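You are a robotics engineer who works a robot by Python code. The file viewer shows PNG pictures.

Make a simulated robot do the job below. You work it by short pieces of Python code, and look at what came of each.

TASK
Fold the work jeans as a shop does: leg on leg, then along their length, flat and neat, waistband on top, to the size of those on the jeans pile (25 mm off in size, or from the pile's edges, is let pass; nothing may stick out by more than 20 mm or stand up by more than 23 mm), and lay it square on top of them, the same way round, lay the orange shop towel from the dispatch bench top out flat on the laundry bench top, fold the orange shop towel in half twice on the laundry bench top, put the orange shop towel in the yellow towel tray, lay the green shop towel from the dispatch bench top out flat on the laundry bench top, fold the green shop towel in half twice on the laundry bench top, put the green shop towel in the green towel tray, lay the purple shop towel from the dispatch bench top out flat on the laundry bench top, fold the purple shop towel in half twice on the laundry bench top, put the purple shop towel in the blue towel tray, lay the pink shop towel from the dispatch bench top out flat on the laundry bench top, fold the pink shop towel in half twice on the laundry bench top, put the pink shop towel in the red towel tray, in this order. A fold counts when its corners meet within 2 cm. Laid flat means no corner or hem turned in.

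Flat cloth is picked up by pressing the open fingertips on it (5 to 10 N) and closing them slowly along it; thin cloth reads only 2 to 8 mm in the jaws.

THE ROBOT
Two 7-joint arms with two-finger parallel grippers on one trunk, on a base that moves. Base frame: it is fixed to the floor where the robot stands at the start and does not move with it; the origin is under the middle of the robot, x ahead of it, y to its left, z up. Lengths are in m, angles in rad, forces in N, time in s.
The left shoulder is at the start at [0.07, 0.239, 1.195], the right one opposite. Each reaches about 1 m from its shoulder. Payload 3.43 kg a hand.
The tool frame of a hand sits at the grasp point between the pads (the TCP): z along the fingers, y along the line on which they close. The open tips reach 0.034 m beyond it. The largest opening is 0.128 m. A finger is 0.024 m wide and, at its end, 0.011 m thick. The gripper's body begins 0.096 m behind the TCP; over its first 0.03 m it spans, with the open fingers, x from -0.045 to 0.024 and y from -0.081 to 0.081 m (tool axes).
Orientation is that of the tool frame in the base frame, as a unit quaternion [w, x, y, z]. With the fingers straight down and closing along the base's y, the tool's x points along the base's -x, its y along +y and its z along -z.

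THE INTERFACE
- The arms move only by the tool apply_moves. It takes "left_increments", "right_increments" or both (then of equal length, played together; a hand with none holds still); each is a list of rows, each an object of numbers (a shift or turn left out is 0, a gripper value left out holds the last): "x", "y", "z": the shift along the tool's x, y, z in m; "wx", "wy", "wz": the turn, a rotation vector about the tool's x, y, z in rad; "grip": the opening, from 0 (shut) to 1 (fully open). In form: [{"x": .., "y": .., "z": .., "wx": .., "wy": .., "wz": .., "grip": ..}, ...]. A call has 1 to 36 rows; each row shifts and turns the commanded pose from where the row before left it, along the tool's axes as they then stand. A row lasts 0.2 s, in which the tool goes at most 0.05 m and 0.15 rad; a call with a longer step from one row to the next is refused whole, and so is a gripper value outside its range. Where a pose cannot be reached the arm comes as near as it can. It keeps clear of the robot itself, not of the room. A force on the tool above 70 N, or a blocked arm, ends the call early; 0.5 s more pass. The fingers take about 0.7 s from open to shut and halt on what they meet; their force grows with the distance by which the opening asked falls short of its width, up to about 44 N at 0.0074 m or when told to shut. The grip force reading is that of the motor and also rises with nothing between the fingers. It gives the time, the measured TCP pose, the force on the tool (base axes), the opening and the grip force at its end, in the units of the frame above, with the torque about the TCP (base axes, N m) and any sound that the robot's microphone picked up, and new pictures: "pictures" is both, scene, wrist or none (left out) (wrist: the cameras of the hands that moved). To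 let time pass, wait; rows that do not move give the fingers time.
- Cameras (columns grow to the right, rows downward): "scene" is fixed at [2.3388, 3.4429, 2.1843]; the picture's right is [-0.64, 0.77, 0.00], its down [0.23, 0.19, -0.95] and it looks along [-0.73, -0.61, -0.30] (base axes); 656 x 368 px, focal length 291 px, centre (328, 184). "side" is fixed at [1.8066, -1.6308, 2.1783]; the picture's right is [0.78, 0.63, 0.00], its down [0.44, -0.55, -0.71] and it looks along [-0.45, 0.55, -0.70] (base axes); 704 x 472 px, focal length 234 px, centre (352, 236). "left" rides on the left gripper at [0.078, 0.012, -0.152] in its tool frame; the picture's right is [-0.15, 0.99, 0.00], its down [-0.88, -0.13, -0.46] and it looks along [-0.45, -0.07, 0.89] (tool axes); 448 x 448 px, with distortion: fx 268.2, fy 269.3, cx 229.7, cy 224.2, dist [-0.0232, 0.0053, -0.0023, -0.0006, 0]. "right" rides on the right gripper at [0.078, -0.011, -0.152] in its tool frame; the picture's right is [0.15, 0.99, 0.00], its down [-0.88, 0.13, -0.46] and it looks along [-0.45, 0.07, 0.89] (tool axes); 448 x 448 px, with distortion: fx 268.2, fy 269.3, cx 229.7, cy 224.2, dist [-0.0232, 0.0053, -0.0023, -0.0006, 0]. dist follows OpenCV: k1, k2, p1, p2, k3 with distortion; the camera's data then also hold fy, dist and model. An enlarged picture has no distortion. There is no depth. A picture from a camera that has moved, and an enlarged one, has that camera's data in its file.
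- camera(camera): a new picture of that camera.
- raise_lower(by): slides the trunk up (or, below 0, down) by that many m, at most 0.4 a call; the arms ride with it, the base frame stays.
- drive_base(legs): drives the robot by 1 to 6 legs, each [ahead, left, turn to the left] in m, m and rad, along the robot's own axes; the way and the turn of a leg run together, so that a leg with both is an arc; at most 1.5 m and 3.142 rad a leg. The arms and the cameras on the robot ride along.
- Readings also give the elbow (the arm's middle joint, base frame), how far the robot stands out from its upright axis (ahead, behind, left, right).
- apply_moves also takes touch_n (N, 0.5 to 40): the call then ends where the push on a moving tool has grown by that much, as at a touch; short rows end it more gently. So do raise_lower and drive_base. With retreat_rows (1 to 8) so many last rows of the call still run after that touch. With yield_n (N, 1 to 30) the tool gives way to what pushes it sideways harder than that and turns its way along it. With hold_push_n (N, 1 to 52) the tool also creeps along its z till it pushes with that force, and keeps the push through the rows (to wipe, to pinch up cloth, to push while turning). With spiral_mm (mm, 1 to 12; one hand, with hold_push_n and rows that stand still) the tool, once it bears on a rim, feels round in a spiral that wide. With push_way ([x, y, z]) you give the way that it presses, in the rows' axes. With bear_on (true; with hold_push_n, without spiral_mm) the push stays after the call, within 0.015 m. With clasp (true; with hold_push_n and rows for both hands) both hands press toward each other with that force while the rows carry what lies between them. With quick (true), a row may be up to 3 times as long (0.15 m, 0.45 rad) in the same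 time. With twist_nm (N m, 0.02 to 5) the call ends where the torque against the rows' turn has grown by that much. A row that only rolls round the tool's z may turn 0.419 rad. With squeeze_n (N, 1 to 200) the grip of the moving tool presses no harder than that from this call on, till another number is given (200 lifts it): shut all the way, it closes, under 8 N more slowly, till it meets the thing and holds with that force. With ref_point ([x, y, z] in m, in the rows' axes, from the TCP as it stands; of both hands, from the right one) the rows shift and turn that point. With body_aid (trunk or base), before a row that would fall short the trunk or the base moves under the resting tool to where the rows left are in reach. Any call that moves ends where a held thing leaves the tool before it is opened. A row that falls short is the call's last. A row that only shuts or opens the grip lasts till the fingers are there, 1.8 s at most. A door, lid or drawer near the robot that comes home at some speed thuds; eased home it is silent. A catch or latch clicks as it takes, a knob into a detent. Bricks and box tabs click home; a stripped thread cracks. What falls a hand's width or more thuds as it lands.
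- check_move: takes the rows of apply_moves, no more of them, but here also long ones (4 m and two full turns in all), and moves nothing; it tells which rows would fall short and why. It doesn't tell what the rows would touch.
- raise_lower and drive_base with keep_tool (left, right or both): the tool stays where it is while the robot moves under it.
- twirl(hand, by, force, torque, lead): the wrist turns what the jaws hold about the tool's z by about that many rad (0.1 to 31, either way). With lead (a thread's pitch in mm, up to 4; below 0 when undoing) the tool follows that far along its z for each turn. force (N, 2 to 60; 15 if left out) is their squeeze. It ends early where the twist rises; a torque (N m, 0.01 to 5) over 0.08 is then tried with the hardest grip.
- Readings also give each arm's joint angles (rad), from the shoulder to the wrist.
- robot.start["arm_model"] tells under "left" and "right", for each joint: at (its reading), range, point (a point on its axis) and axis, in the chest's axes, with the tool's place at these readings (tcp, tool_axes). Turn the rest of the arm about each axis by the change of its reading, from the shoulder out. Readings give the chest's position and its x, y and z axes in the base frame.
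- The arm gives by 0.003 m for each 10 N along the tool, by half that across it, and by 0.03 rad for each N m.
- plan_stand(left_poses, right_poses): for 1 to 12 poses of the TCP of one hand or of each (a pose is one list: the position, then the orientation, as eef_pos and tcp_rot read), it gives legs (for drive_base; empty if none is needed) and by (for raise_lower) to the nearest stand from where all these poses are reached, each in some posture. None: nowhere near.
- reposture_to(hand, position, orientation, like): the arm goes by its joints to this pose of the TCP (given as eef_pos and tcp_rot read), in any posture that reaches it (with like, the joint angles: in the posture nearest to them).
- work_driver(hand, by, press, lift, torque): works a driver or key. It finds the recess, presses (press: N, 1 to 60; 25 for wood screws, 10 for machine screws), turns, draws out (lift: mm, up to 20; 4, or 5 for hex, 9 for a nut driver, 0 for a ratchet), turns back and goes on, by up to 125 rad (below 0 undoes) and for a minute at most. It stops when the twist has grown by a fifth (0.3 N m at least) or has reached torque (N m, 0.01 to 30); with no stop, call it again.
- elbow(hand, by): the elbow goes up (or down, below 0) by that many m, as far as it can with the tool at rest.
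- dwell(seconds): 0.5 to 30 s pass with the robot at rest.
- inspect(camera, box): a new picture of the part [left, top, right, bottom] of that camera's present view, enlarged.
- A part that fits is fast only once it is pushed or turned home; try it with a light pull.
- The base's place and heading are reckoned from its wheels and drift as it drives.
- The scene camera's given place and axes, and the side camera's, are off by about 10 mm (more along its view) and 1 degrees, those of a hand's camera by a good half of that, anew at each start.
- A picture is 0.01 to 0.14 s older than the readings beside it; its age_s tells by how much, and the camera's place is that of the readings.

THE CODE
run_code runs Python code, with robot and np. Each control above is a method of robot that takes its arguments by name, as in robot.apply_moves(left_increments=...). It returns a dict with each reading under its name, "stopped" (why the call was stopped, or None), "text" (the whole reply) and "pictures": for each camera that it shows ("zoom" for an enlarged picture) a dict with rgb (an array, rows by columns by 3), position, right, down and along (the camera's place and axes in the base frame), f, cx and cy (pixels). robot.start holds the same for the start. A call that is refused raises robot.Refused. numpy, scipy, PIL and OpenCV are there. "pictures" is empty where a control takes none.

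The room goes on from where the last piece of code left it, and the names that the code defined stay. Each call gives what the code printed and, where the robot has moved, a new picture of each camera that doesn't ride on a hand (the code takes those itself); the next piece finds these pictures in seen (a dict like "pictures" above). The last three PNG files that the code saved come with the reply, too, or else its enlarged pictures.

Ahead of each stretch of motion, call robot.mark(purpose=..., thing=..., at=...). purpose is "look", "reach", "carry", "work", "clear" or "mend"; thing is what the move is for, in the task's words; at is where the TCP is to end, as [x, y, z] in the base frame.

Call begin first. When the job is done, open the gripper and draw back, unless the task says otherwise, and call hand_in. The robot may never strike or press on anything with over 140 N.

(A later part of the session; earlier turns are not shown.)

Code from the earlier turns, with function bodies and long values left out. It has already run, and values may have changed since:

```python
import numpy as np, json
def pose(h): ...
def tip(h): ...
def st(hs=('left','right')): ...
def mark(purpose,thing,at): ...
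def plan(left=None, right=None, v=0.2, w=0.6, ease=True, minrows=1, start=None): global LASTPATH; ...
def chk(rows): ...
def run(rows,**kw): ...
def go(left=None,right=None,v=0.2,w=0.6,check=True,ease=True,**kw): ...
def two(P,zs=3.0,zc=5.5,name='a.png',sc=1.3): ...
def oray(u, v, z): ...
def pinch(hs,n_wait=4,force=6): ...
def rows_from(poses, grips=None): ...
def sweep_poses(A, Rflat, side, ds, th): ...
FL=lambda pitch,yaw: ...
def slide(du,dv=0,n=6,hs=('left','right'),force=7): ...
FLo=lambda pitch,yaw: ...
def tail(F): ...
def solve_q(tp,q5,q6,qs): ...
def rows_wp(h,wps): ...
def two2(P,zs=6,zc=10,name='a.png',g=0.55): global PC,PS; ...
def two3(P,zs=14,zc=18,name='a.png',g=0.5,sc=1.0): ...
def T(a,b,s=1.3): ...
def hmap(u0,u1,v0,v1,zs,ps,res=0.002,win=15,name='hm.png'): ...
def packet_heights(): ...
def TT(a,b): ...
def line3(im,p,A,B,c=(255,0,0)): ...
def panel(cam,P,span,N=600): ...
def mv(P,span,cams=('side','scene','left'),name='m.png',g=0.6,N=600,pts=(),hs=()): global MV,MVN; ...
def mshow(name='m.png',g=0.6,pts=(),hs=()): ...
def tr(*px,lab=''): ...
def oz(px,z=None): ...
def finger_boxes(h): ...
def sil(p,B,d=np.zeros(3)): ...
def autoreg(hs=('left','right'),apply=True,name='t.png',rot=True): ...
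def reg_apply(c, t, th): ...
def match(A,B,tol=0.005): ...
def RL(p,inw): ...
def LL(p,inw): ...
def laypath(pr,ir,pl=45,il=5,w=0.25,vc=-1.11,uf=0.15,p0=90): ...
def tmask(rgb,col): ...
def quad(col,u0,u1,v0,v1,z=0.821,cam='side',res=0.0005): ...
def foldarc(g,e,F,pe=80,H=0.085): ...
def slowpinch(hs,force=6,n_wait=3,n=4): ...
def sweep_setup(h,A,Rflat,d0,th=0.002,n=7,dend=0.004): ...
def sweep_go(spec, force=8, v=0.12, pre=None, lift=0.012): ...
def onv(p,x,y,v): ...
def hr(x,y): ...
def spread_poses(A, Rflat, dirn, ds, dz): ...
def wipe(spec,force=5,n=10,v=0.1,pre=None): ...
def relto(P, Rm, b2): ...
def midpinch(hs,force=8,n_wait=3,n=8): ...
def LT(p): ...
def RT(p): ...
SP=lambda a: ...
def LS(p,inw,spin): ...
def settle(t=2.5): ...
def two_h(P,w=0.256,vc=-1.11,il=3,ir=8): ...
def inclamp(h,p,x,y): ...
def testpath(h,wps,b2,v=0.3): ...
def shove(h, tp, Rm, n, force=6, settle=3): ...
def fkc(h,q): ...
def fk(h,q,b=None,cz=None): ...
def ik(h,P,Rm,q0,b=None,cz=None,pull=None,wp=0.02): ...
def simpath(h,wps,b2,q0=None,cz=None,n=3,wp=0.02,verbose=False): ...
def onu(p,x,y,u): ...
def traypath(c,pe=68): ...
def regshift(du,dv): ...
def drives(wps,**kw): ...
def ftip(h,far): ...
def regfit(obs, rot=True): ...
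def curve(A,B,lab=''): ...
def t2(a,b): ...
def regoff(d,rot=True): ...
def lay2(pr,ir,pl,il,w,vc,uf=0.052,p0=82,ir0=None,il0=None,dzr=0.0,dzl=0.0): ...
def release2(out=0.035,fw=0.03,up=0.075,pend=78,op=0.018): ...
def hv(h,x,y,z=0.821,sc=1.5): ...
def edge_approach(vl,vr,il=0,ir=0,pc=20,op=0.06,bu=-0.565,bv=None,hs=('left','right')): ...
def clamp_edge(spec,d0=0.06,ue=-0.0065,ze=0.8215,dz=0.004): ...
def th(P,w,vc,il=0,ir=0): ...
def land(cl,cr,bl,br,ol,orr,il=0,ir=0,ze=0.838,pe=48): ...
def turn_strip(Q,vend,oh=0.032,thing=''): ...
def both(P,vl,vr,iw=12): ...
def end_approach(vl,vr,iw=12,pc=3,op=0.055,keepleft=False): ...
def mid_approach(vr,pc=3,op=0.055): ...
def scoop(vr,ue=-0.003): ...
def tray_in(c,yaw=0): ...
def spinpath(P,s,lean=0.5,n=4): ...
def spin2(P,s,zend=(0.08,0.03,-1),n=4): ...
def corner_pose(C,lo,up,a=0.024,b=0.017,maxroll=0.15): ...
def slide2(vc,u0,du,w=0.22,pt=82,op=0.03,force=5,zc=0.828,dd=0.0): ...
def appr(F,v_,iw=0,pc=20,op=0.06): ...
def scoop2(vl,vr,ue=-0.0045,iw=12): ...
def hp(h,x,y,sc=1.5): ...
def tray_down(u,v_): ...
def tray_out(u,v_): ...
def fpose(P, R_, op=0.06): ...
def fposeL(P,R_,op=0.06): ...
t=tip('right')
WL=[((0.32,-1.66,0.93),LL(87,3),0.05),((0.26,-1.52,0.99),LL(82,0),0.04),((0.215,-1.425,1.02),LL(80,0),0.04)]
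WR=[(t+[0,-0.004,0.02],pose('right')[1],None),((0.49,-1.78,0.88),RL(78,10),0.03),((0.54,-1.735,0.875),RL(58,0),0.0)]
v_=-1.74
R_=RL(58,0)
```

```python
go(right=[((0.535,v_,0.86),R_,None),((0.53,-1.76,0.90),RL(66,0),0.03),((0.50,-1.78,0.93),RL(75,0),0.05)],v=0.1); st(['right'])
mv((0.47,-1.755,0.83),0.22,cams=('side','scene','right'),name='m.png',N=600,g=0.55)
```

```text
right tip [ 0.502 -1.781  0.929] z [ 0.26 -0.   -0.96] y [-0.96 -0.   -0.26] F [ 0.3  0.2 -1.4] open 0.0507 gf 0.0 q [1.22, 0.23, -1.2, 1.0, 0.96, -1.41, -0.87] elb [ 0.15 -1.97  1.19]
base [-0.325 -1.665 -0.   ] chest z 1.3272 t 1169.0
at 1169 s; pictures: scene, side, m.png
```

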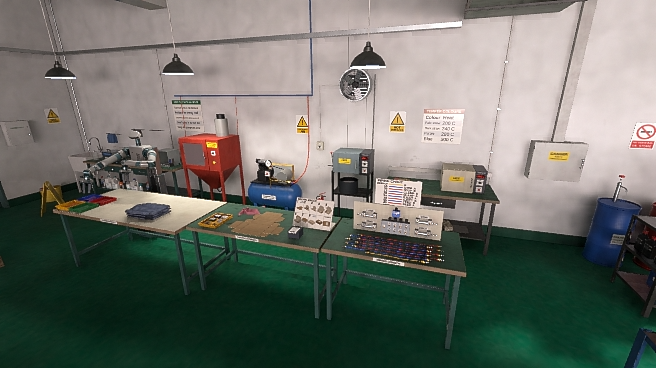

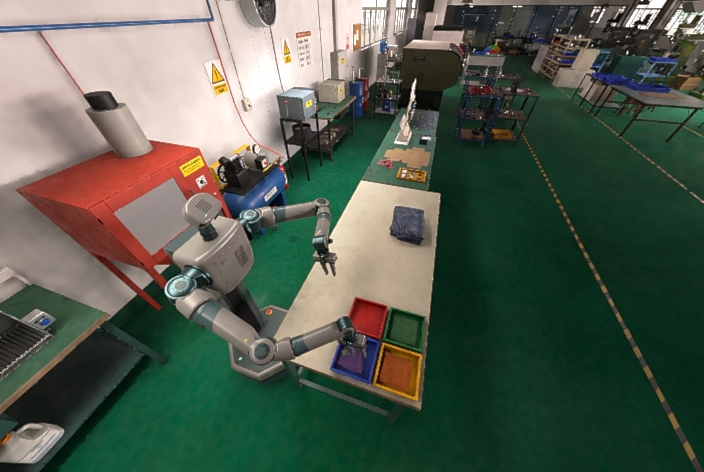

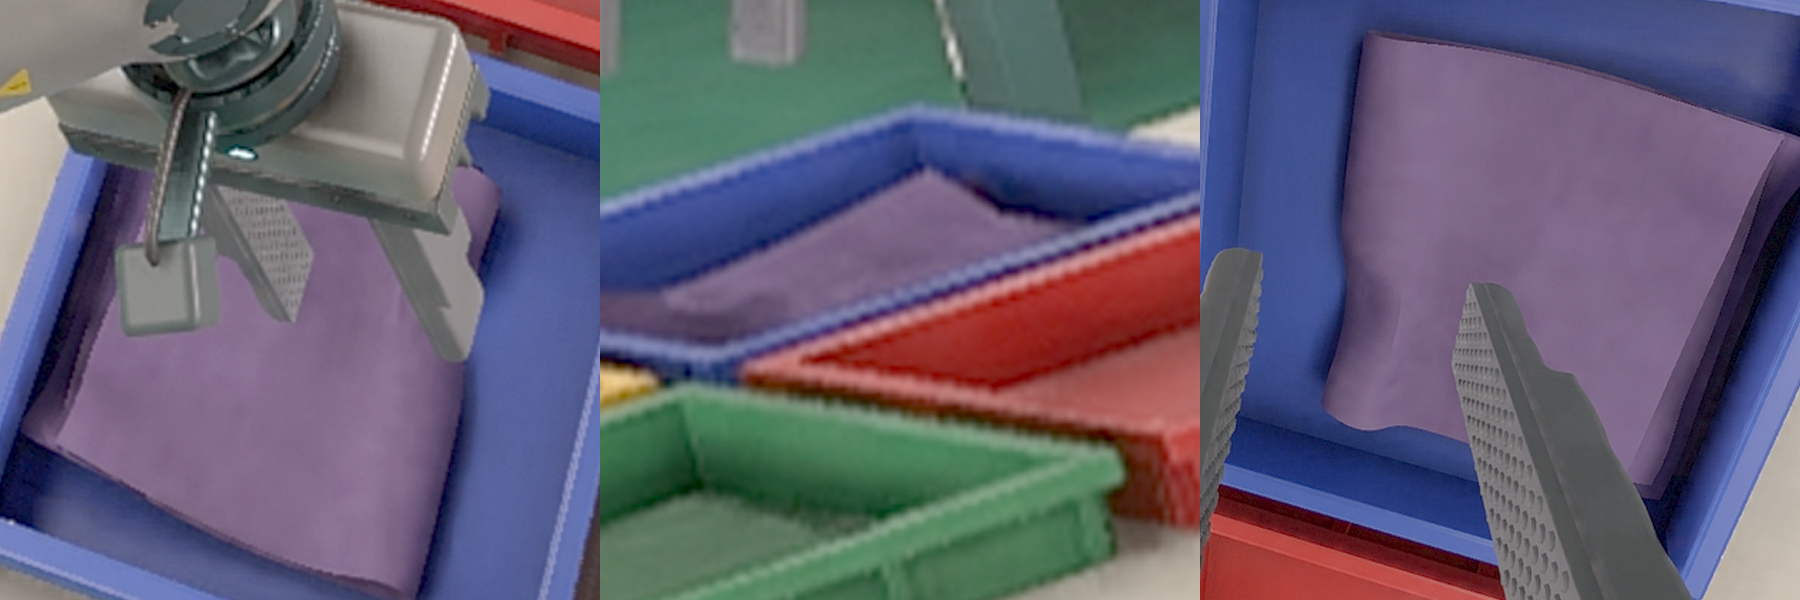

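```python
MV=[panel('right',(0.405,-1.695,0.828),0.08,600),panel('right',(0.40,-1.82,0.838),0.08,600),panel('side',(0.40,-1.82,0.838),0.08,600)]; MVN=600; mshow('m.png',0.45,(),())
```

```text
at 1169 s; pictures: m.png
```

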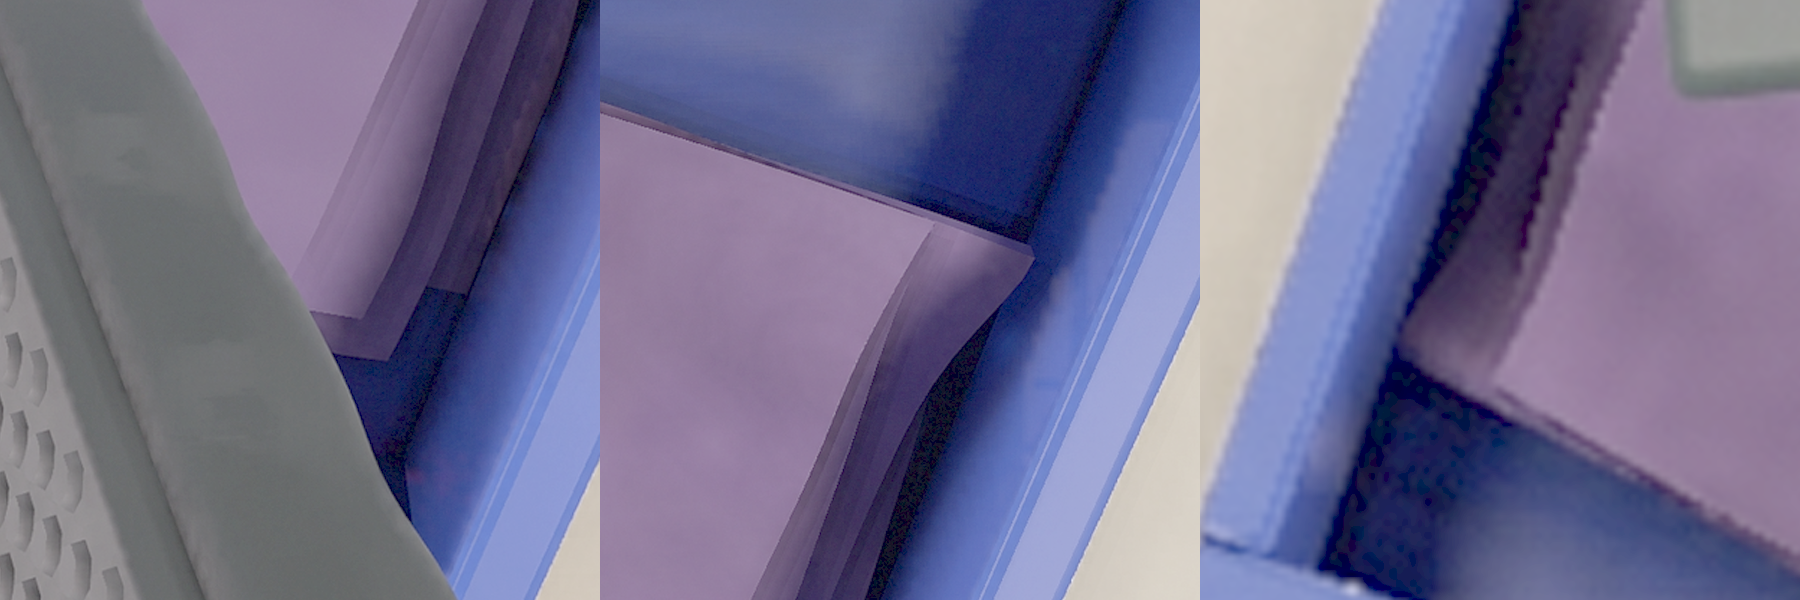

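```python
print('K1',np.round(oz((465,295),0.825),4),'K2',np.round(oz((388,360),0.828),4),'K3',np.round(oz((362,317),0.831),4),'top hem',np.round(oz((295,278),0.833),4),np.round(oz((420,0),0.833),4))
MV=[panel('right',(0.51,-1.74,0.832),0.15,600),panel('left',(0.50,-1.72,0.832),0.15,600),panel('scene',(0.50,-1.74,0.832),0.15,600)]; MVN=600; mshow('m.png',0.55,[(0.54,-1.70,0.832),(0.53,-1.74,0.832),(0.53,-1.80,0.832)],())
```

```text
K1 [ 0.385  -1.7006  0.825 ] K2 [ 0.3918 -1.6896  0.828 ] K3 [ 0.3976 -1.6967  0.831 ] top hem [ 0.4076 -1.7009  0.833 ] [ 0.405  -1.7433  0.833 ]
at 1169 s; pictures: m.png
```

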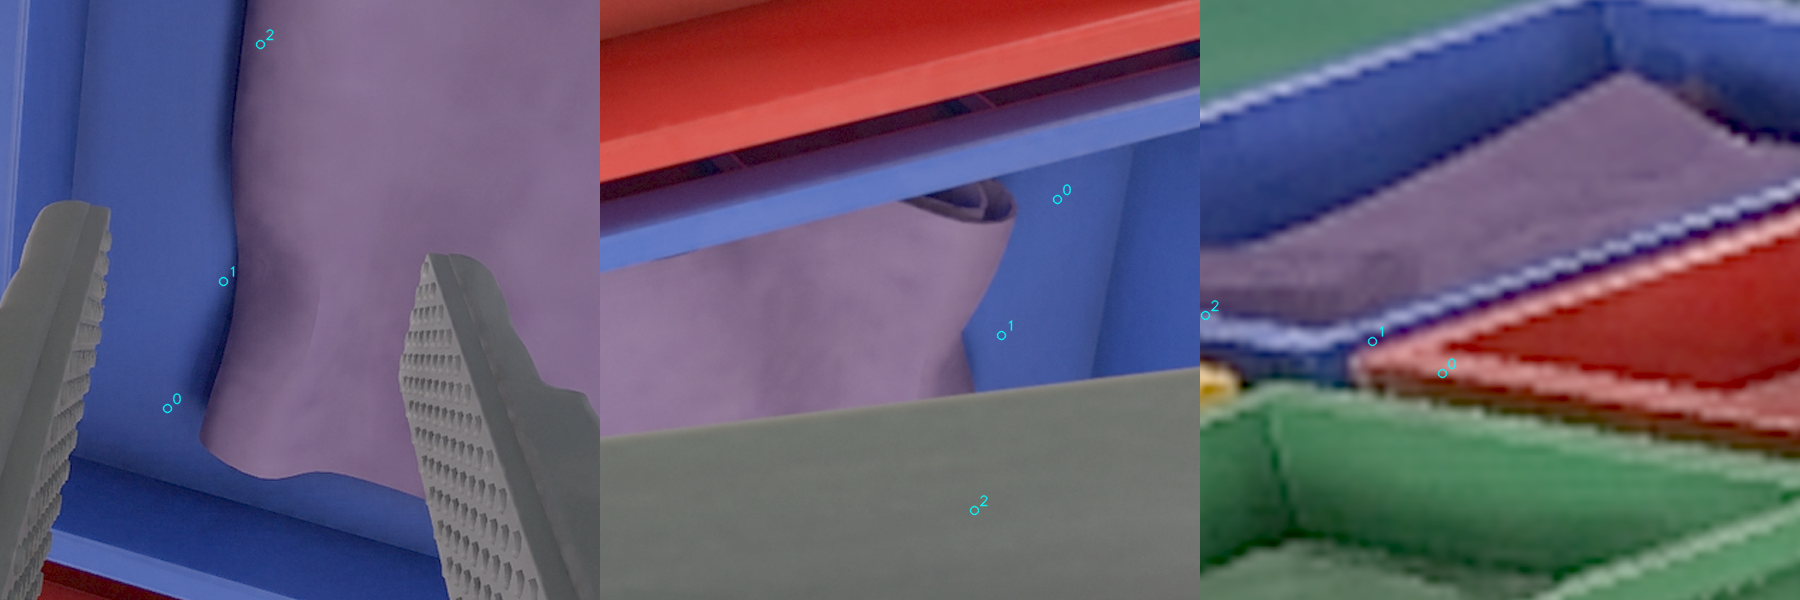

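```python
def lowc(R_,op=0.0):
    c=[sx*0.011*R_[:,0]+sy*(op/2+0.009)*R_[:,1] for sx in (1,-1) for sy in (1,-1)]; return min(c,key=lambda p:p[2])
Rp=RL(62,20); Rs=LL(84,30); lp=lowc(Rp); ls=lowc(Rs); print(np.round(lp,4),np.round(ls,4))
WR=[((0.52,-1.745,0.885),RL(66,14),0.01),(np.array([0.524,-1.728,0.852])-lp,Rp,0.0),(np.array([0.521,-1.728,0.837])-lp,Rp,0.0),(np.array([0.513,-1.728,0.831])-lp,Rp,0.0)]
WL=[((0.32,-1.55,0.97),LL(82,12),0.02),((0.42,-1.67,0.905),LL(84,26),0.0),(np.array([0.457,-1.705,0.86])-ls,Rs,0.0),(np.array([0.457,-1.707,0.848])-ls,Rs,0.0)]
ex=[(np.array([0.455,-1.707,0.828])-ls,Rs,0.0),(np.array([0.43,-1.707,0.828])-ls,Rs,0.0)]
print(chk(plan(left=WL+ex,right=WR,v=0.14))['text'])
```

```text
[-0.0062 -0.0103 -0.0075] [-0.0084  0.0095 -0.0064]
every row is in reach
at 1169 s; pictures: scene, side
```

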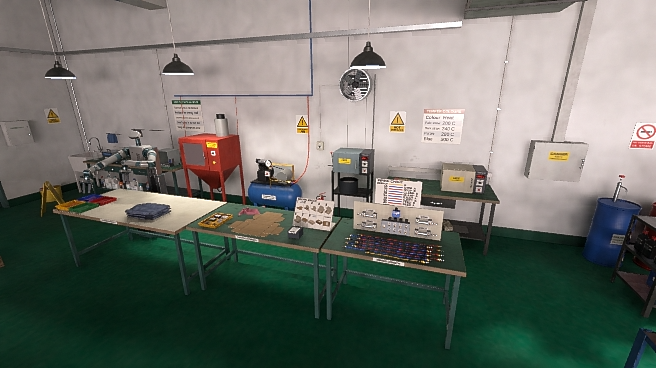

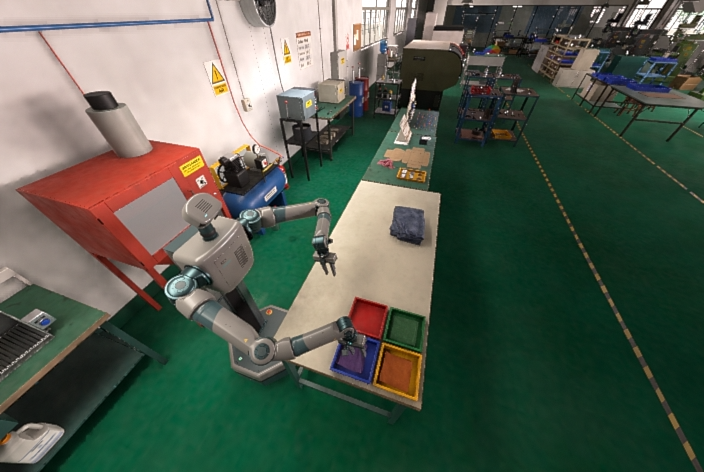

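```python
mark('mend','purple shop towel',(0.505,-1.73,0.865))
go(left=WL,right=WR,v=[0.16,0.14,0.06,0.03],w=0.5)
pw=pose('right')[1].T@np.array([0,0,-1.])
run({'right':[dict()]*4},hold_push_n=10,bear_on=True,push_way=[float(x) for x in pw]); st()
mv((0.46,-1.72,0.83),0.19,cams=('side','left','right'),name='m.png',N=600,g=0.55)
```

```text
>> right_still pressing with 10
left tip [ 0.466 -1.72   0.857] z [ 0.1  -0.5  -0.86] y [0.99 0.   0.11] F [ 0.2  0.8 -0.1] open 0.0003 gf 32.0 q [1.14, 0.06, -1.2, 0.66, 1.48, -1.08, -1.18] elb [ 0.14 -1.43  1.16]
right tip [ 0.518 -1.717  0.837] z [ 0.44  0.34 -0.83] y [-0.88  0.   -0.47] F [-1.1 -0.4 11.2] open 0.0001 gf 33.9 q [1.0, 0.25, -1.11, 0.98, 0.99, -0.89, -1.05] elb [ 0.11 -1.98  1.11]
base [-0.325 -1.665 -0.   ] chest z 1.3266 t 1175.4
at 1175 s; pictures: scene, side, m.png
```

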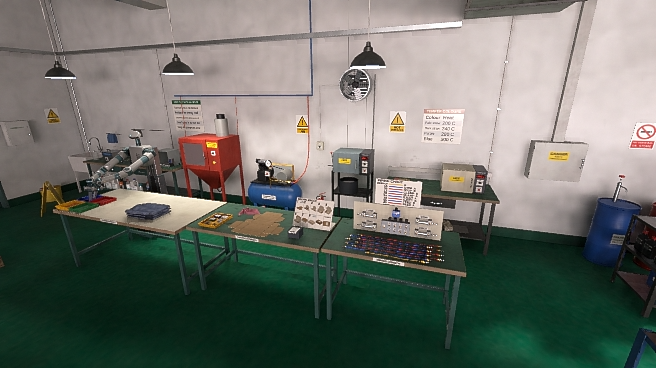

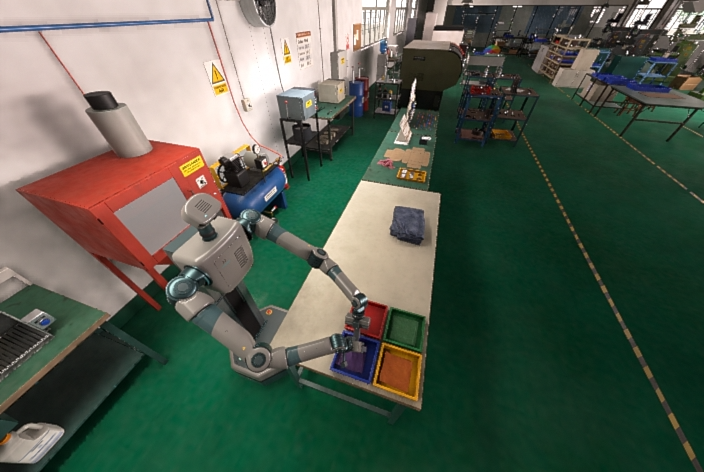

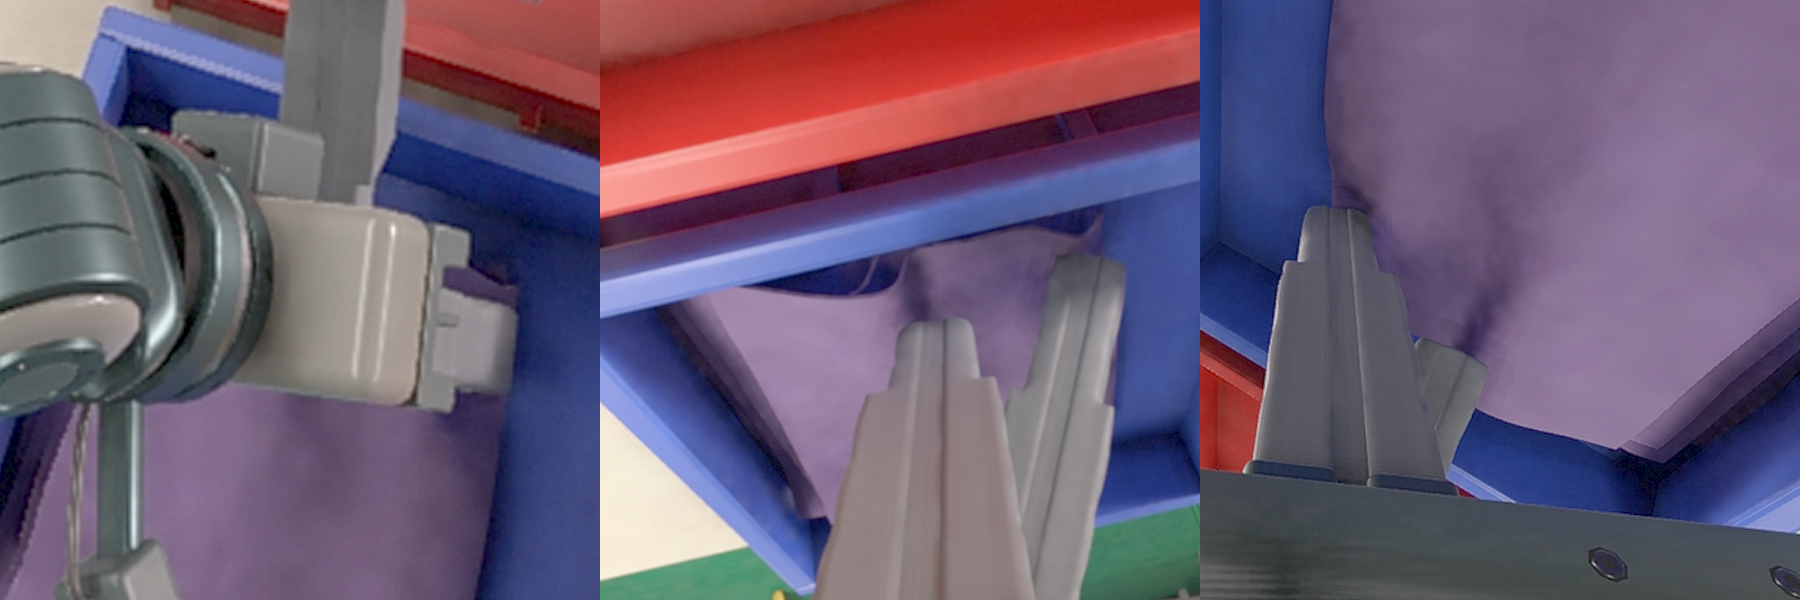

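```python
go(left=[(np.array([0.452,-1.707,0.838])-ls,Rs,None),(np.array([0.436,-1.707,0.832])-ls,Rs,None)],v=0.04)
a=tip('left'); Ra=pose('left')[1]; pw=Ra.T@np.array([0,0,-1.])
ps=[(a,Ra)]*3+[(a+[du,0,0],Ra) for du in (-0.004,-0.008,-0.012)]
run({'left':rows_from(ps)+[dict()]},hold_push_n=3,push_way=[float(x) for x in pw]); st()
mv((0.43,-1.71,0.83),0.13,cams=('left','right'),name='m.png',N=800,g=0.5)
```

```text
>> right_still pressing with 10
  >> right_still pressing with 10
left tip [ 0.435 -1.715  0.834] z [ 0.09 -0.5  -0.86] y [0.99 0.   0.11] F [1.8 0.6 3.4] open 0.0003 gf 31.6 q [1.07, 0.14, -1.22, 0.85, 1.42, -1.05, -1.06] elb [ 0.13 -1.4   1.13]
right tip [ 0.517 -1.717  0.837] z [ 0.44  0.35 -0.83] y [-0.88  0.   -0.47] F [-1.4 -0.4  9.8] open 0.0001 gf 34.7 q [1.0, 0.25, -1.11, 0.98, 0.99, -0.89, -1.05] elb [ 0.11 -1.98  1.11]
base [-0.325 -1.665 -0.   ] chest z 1.3265 t 1179.2
at 1179 s; pictures: scene, side, m.png
```

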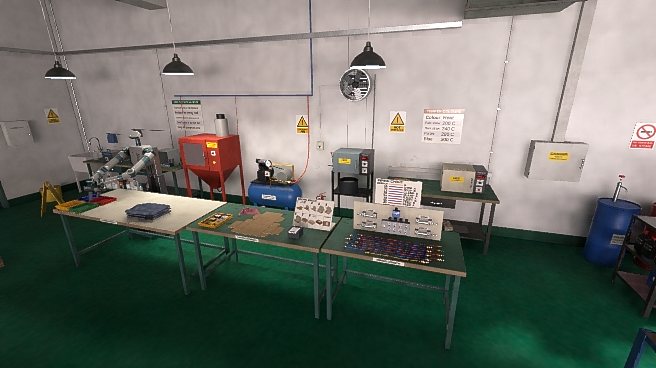

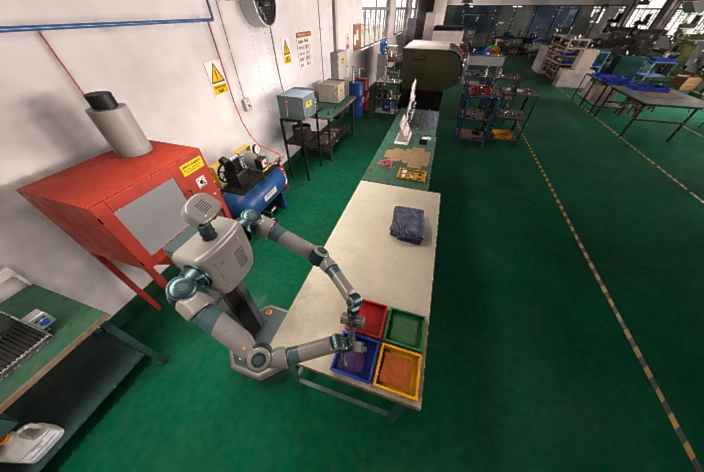

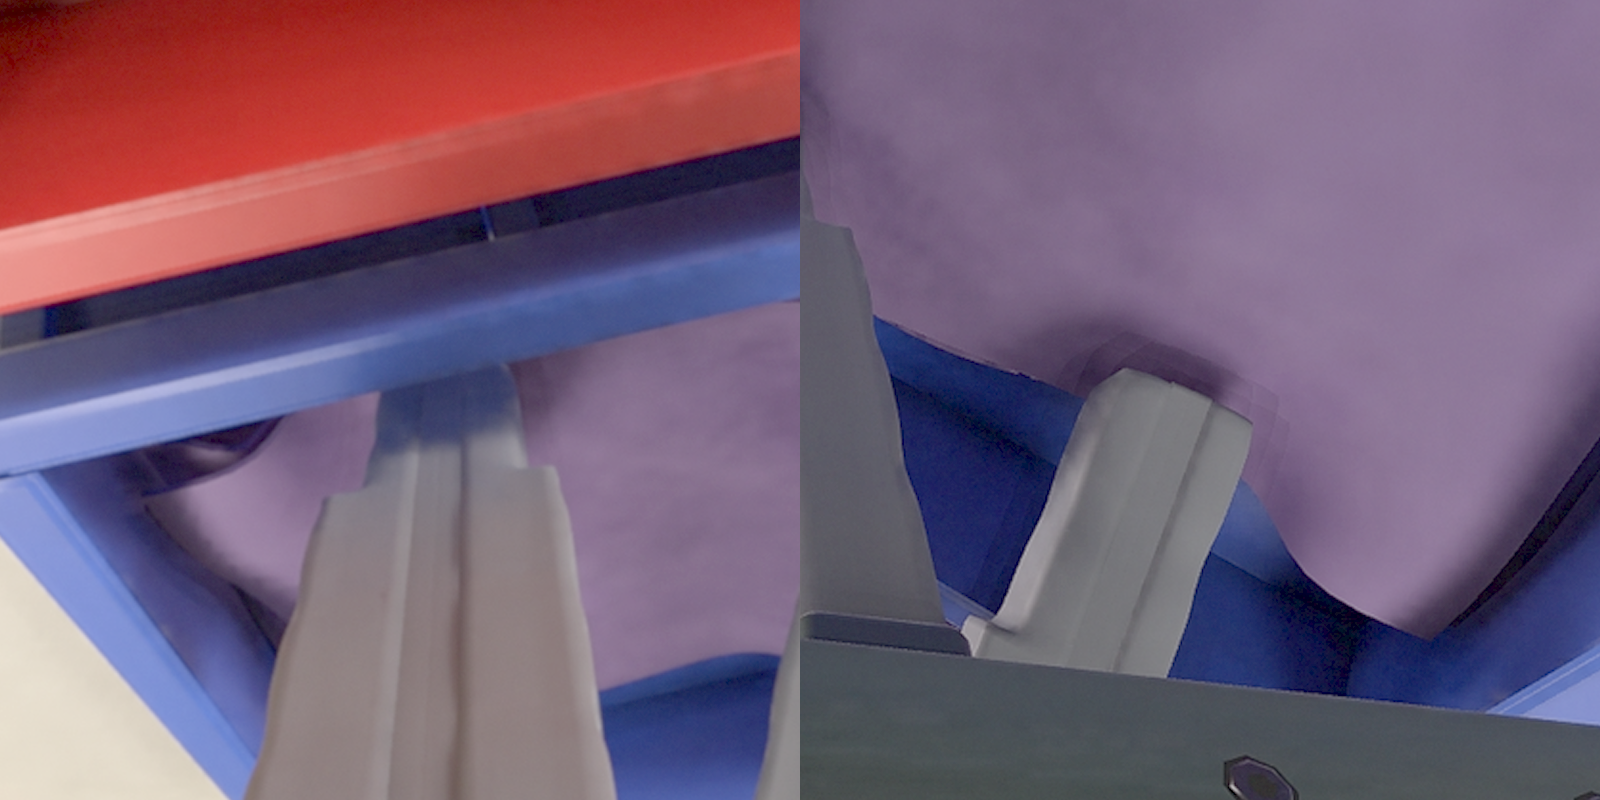

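```python
rows={}
for h in ('left','right'):
    d=pose(h)[1].T@np.array([0.026,-0.004,0])/4; rows[h]=[dict(x=float(d[0]),y=float(d[1]),z=float(d[2]))]*4+[dict()]
run(rows,hold_push_n=5); st()
mv((0.43,-1.71,0.83),0.13,cams=('left','right'),name='m.png',N=800,g=0.5)
```

```text
left tip [ 0.459 -1.718  0.835] z [ 0.08 -0.5  -0.86] y [ 1.  -0.   0.1] F [-1.7 -0.5  4.1] open 0.0003 gf 32.2 q [1.11, 0.04, -1.18, 0.62, 1.47, -1.07, -1.22] elb [ 0.14 -1.44  1.15]
right tip [ 0.542 -1.724  0.838] z [ 0.44  0.35 -0.83] y [-0.88  0.   -0.47] F [-0.2  0.1  1.8] open 0.0001 gf 33.5 q [1.03, 0.2, -1.09, 0.83, 1.05, -0.87, -1.17] elb [ 0.12 -1.96  1.12]
base [-0.325 -1.665 -0.   ] chest z 1.3271 t 1180.6
at 1181 s; pictures: scene, side, m.png
```

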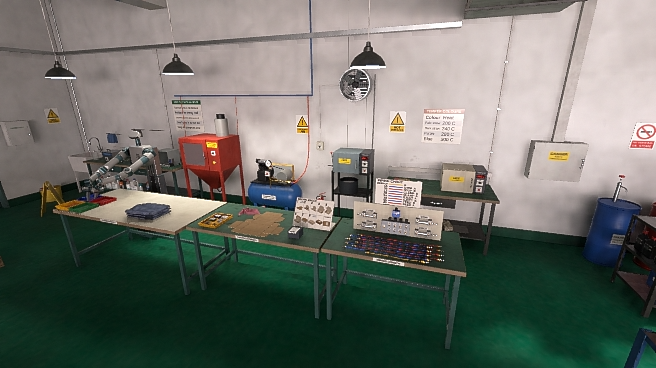

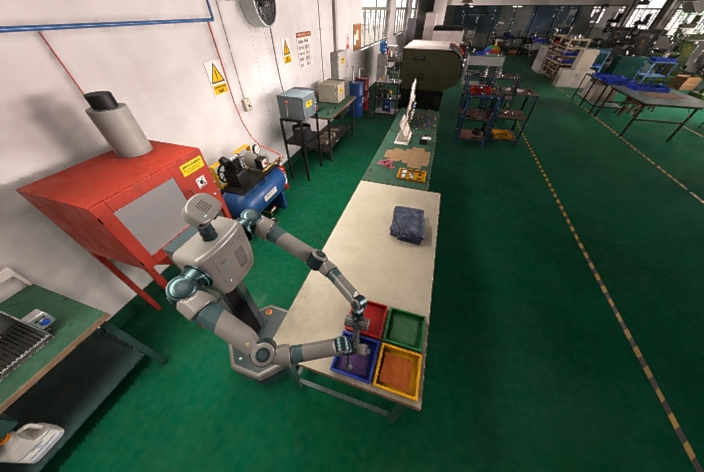

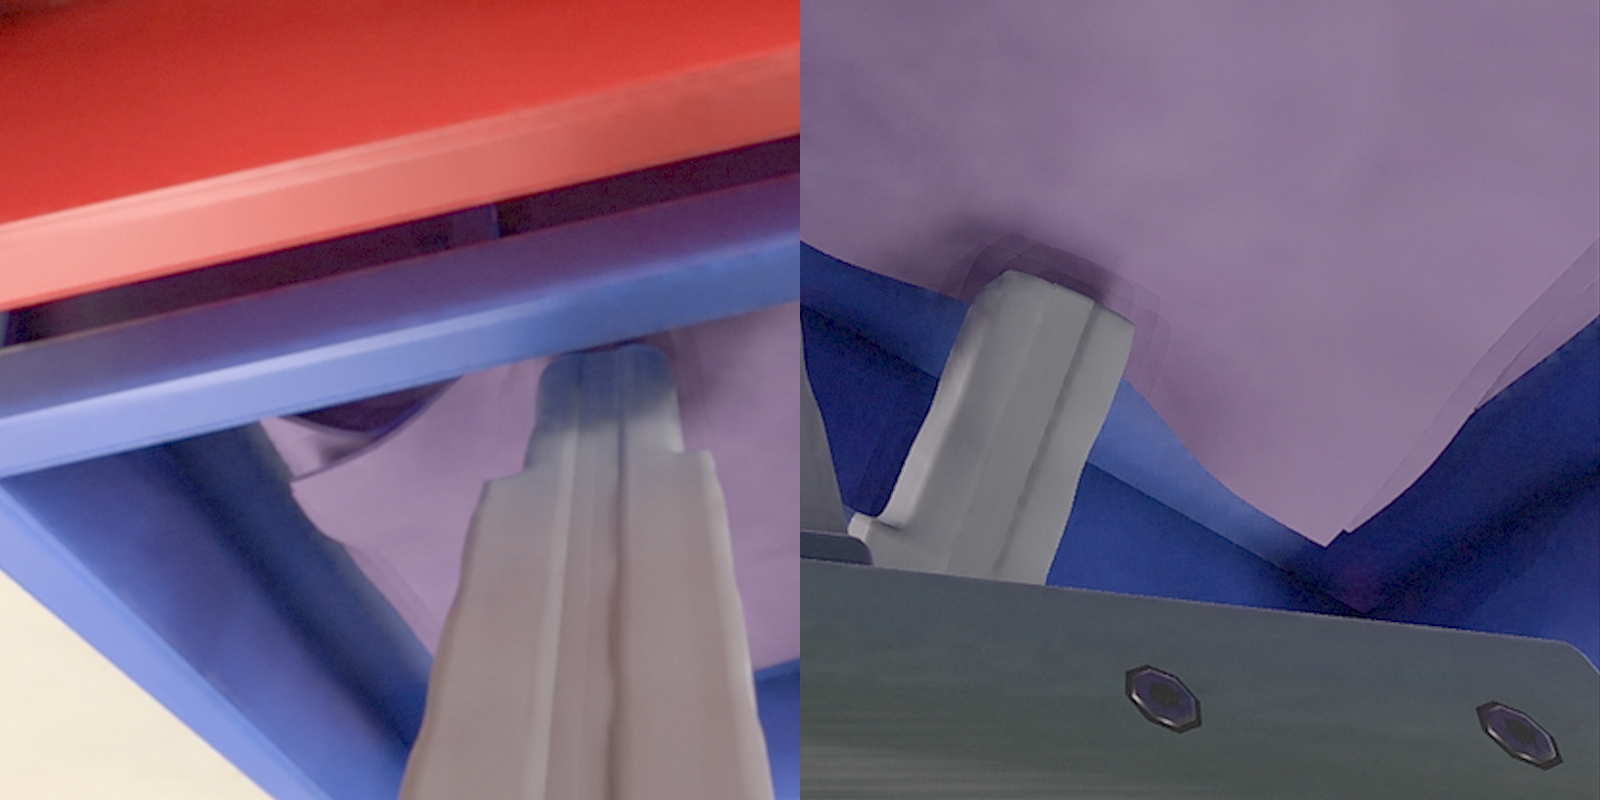

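```python
tl=tip('left'); t=tip('right')
WL=[(tl+[0,0.002,0.02],Rs,None),(tl+[-0.01,0.025,0.06],LL(86,20),0.02),((0.37,-1.62,0.93),LL(88,8),0.04)]
WR=[(t+[0,0,0.003],Rp,None),(t+[0,-0.005,0.03],Rp,0.01),((0.50,-1.80,0.93),RL(72,10),0.04)]
mark('clear','purple shop towel',(0.49,-1.805,0.962))
go(left=WL,right=WR,v=0.1,w=0.5); st()
mv((0.42,-1.70,0.83),0.09,cams=('side','left','right'),name='m0.png',N=600,g=0.5)
MV0=MV
mv((0.47,-1.755,0.83),0.24,cams=('left','right','scene'),name='m.png',N=600,g=0.55)
```

```text
left tip [ 0.371 -1.62   0.929] z [ 0.04 -0.14 -0.99] y [1.   0.01 0.04] F [-0.3  0.5 -0.7] open 0.0401 gf 0.0 q [1.24, 0.33, -1.36, 1.35, 1.28, -1.46, -0.58] elb [ 0.14 -1.32  1.2 ]
right tip [ 0.499 -1.8    0.93 ] z [ 0.3   0.18 -0.94] y [-0.95 -0.   -0.31] F [0.3 0.1 1.1] open 0.0404 gf 0.2 q [1.15, 0.36, -1.12, 1.13, 1.04, -1.29, -0.94] elb [ 0.13 -2.03  1.18]
base [-0.325 -1.665 -0.   ] chest z 1.3293 t 1183.7
at 1184 s; pictures: scene, side, m0.png, m.png
```

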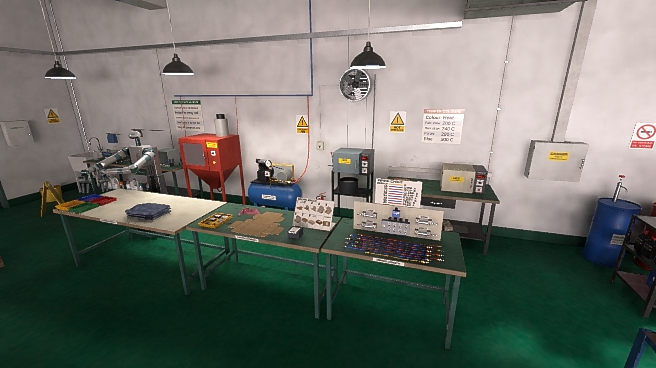

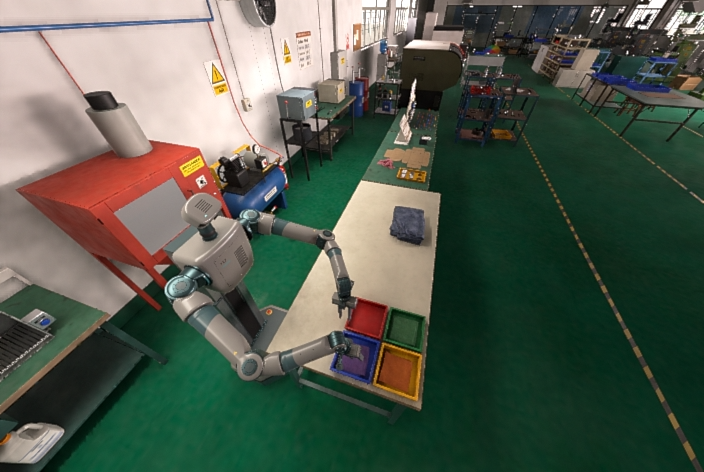

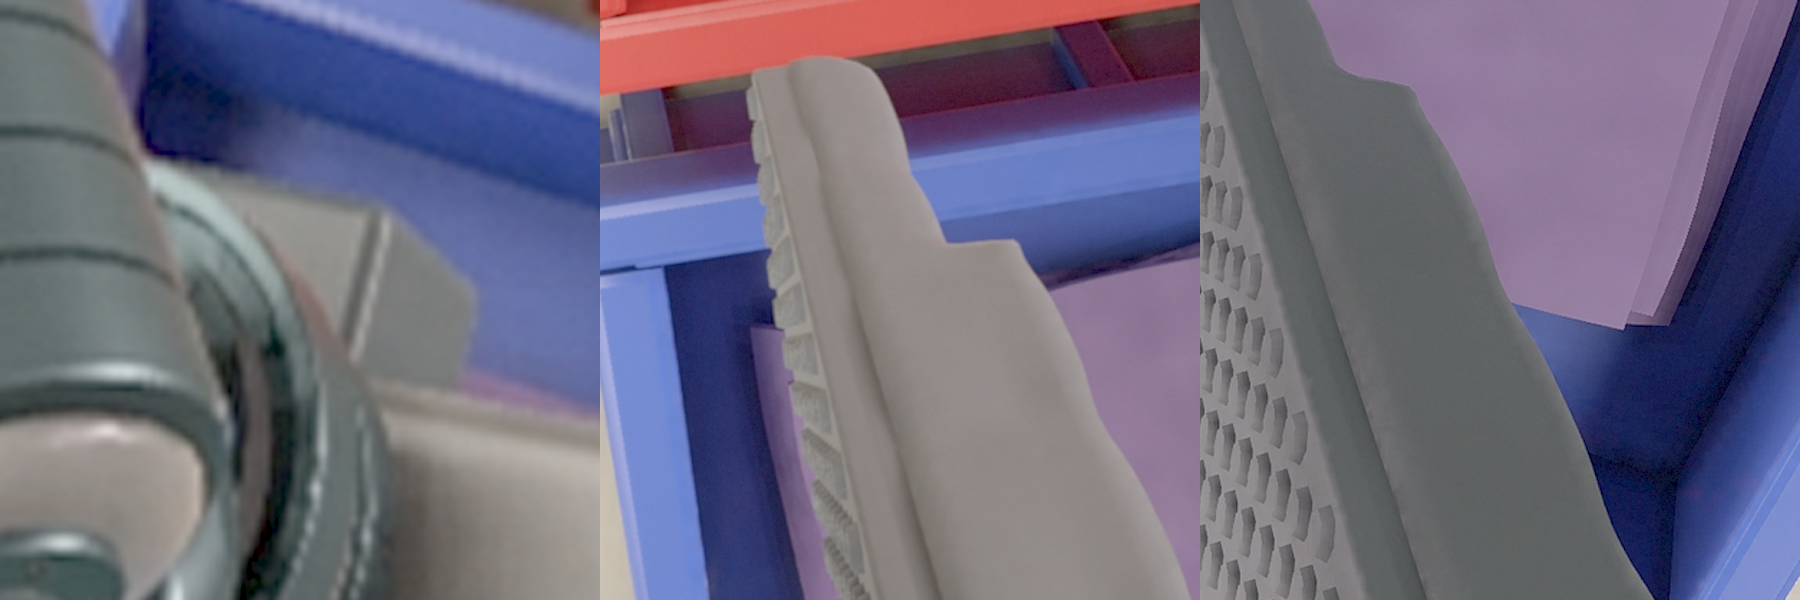

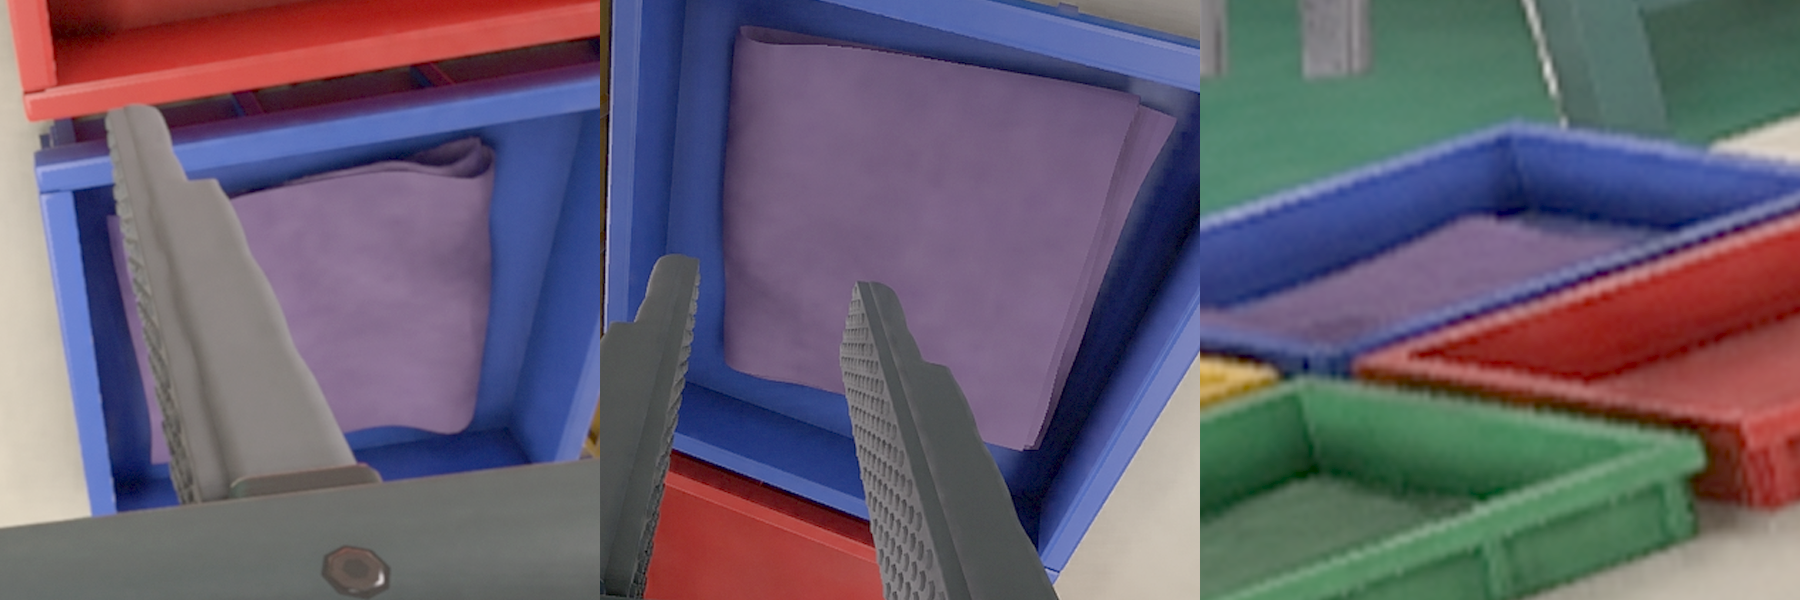

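```python
mark('clear','purple shop towel',(0.205,-1.915,1.054))
go(left=[((0.315,-1.575,0.96),LL(84,8),0.04)],right=[((0.385,-1.85,0.985),RL(74,4),0.04)],v=0.16,w=0.5); st()
mv((0.415,-1.70,0.83),0.07,cams=('side','left','right'),name='m.png',N=600,g=0.5)
```

```text
left tip [ 0.314 -1.575  0.961] z [ 0.09 -0.14 -0.99] y [ 1.  -0.   0.1] F [ 0.6 -0.1 -0.3] open 0.0401 gf 0.1 q [1.24, 0.52, -1.36, 1.71, 1.26, -1.48, -0.42] elb [ 0.12 -1.24  1.21]
right tip [ 0.387 -1.849  0.985] z [ 0.27  0.07 -0.96] y [-0.96  0.   -0.27] F [0.1 0.5 0.8] open 0.0404 gf 0.1 q [1.15, 0.59, -1.14, 1.66, 1.05, -1.55, -0.64] elb [ 0.09 -2.12  1.19]
base [-0.325 -1.665 -0.   ] chest z 1.3283 t 1186.3
at 1186 s; pictures: scene, side, m.png
```

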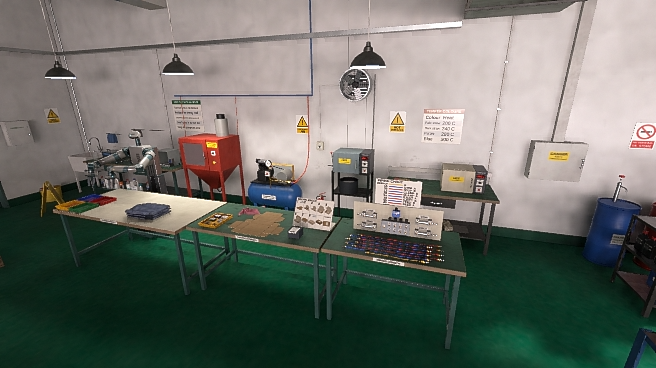

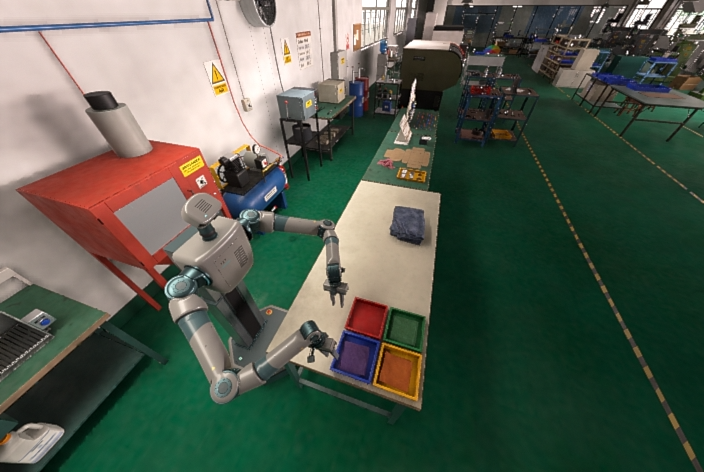

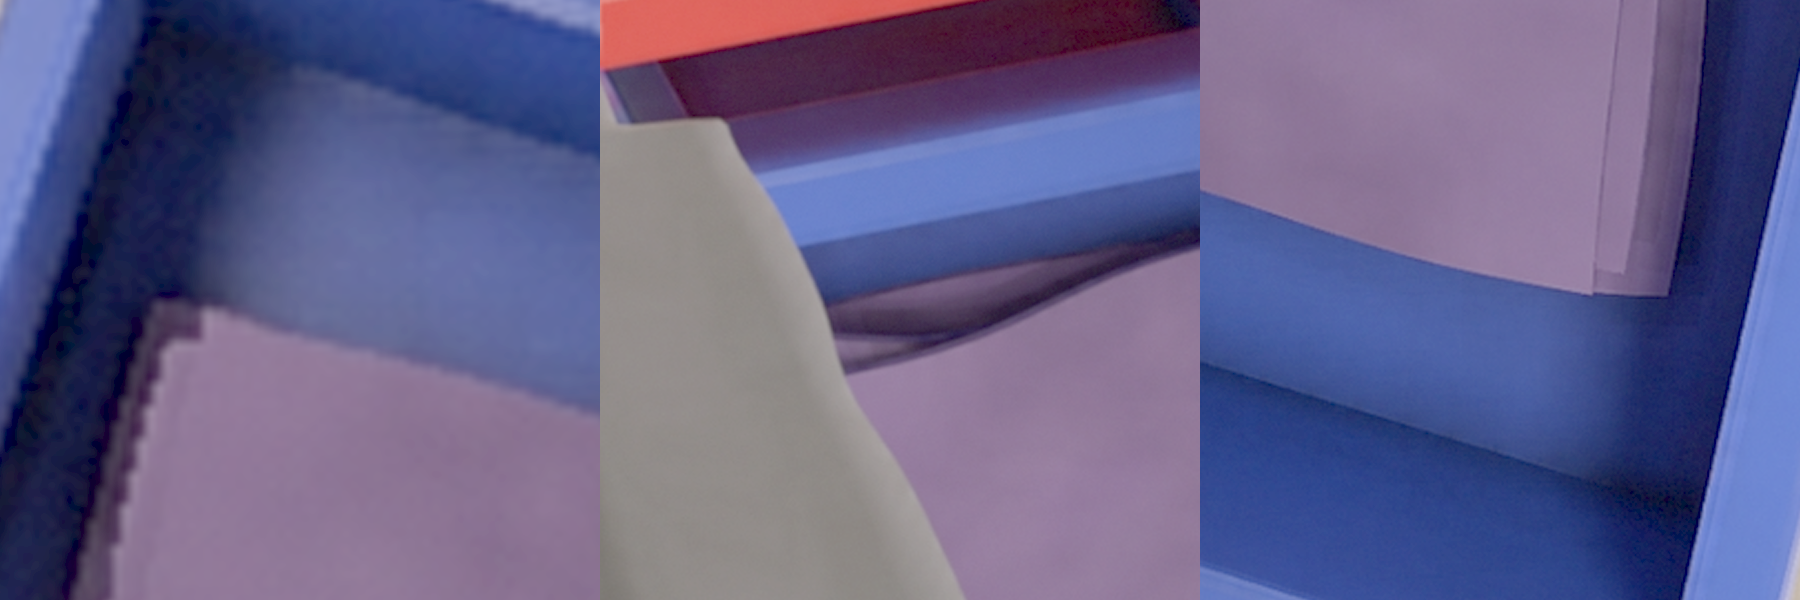

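```python
go(left=[((0.275,-1.585,0.965),LL(82,8),0.04)],v=0.12,w=0.5)
MV=[panel('left',(0.412,-1.705,0.828),0.06,800),panel('left',(0.45,-1.75,0.828),0.2,800)]; MVN=800; mshow('m.png',0.45,(),())
```

```text
at 1187 s; pictures: scene, side, m.png
```

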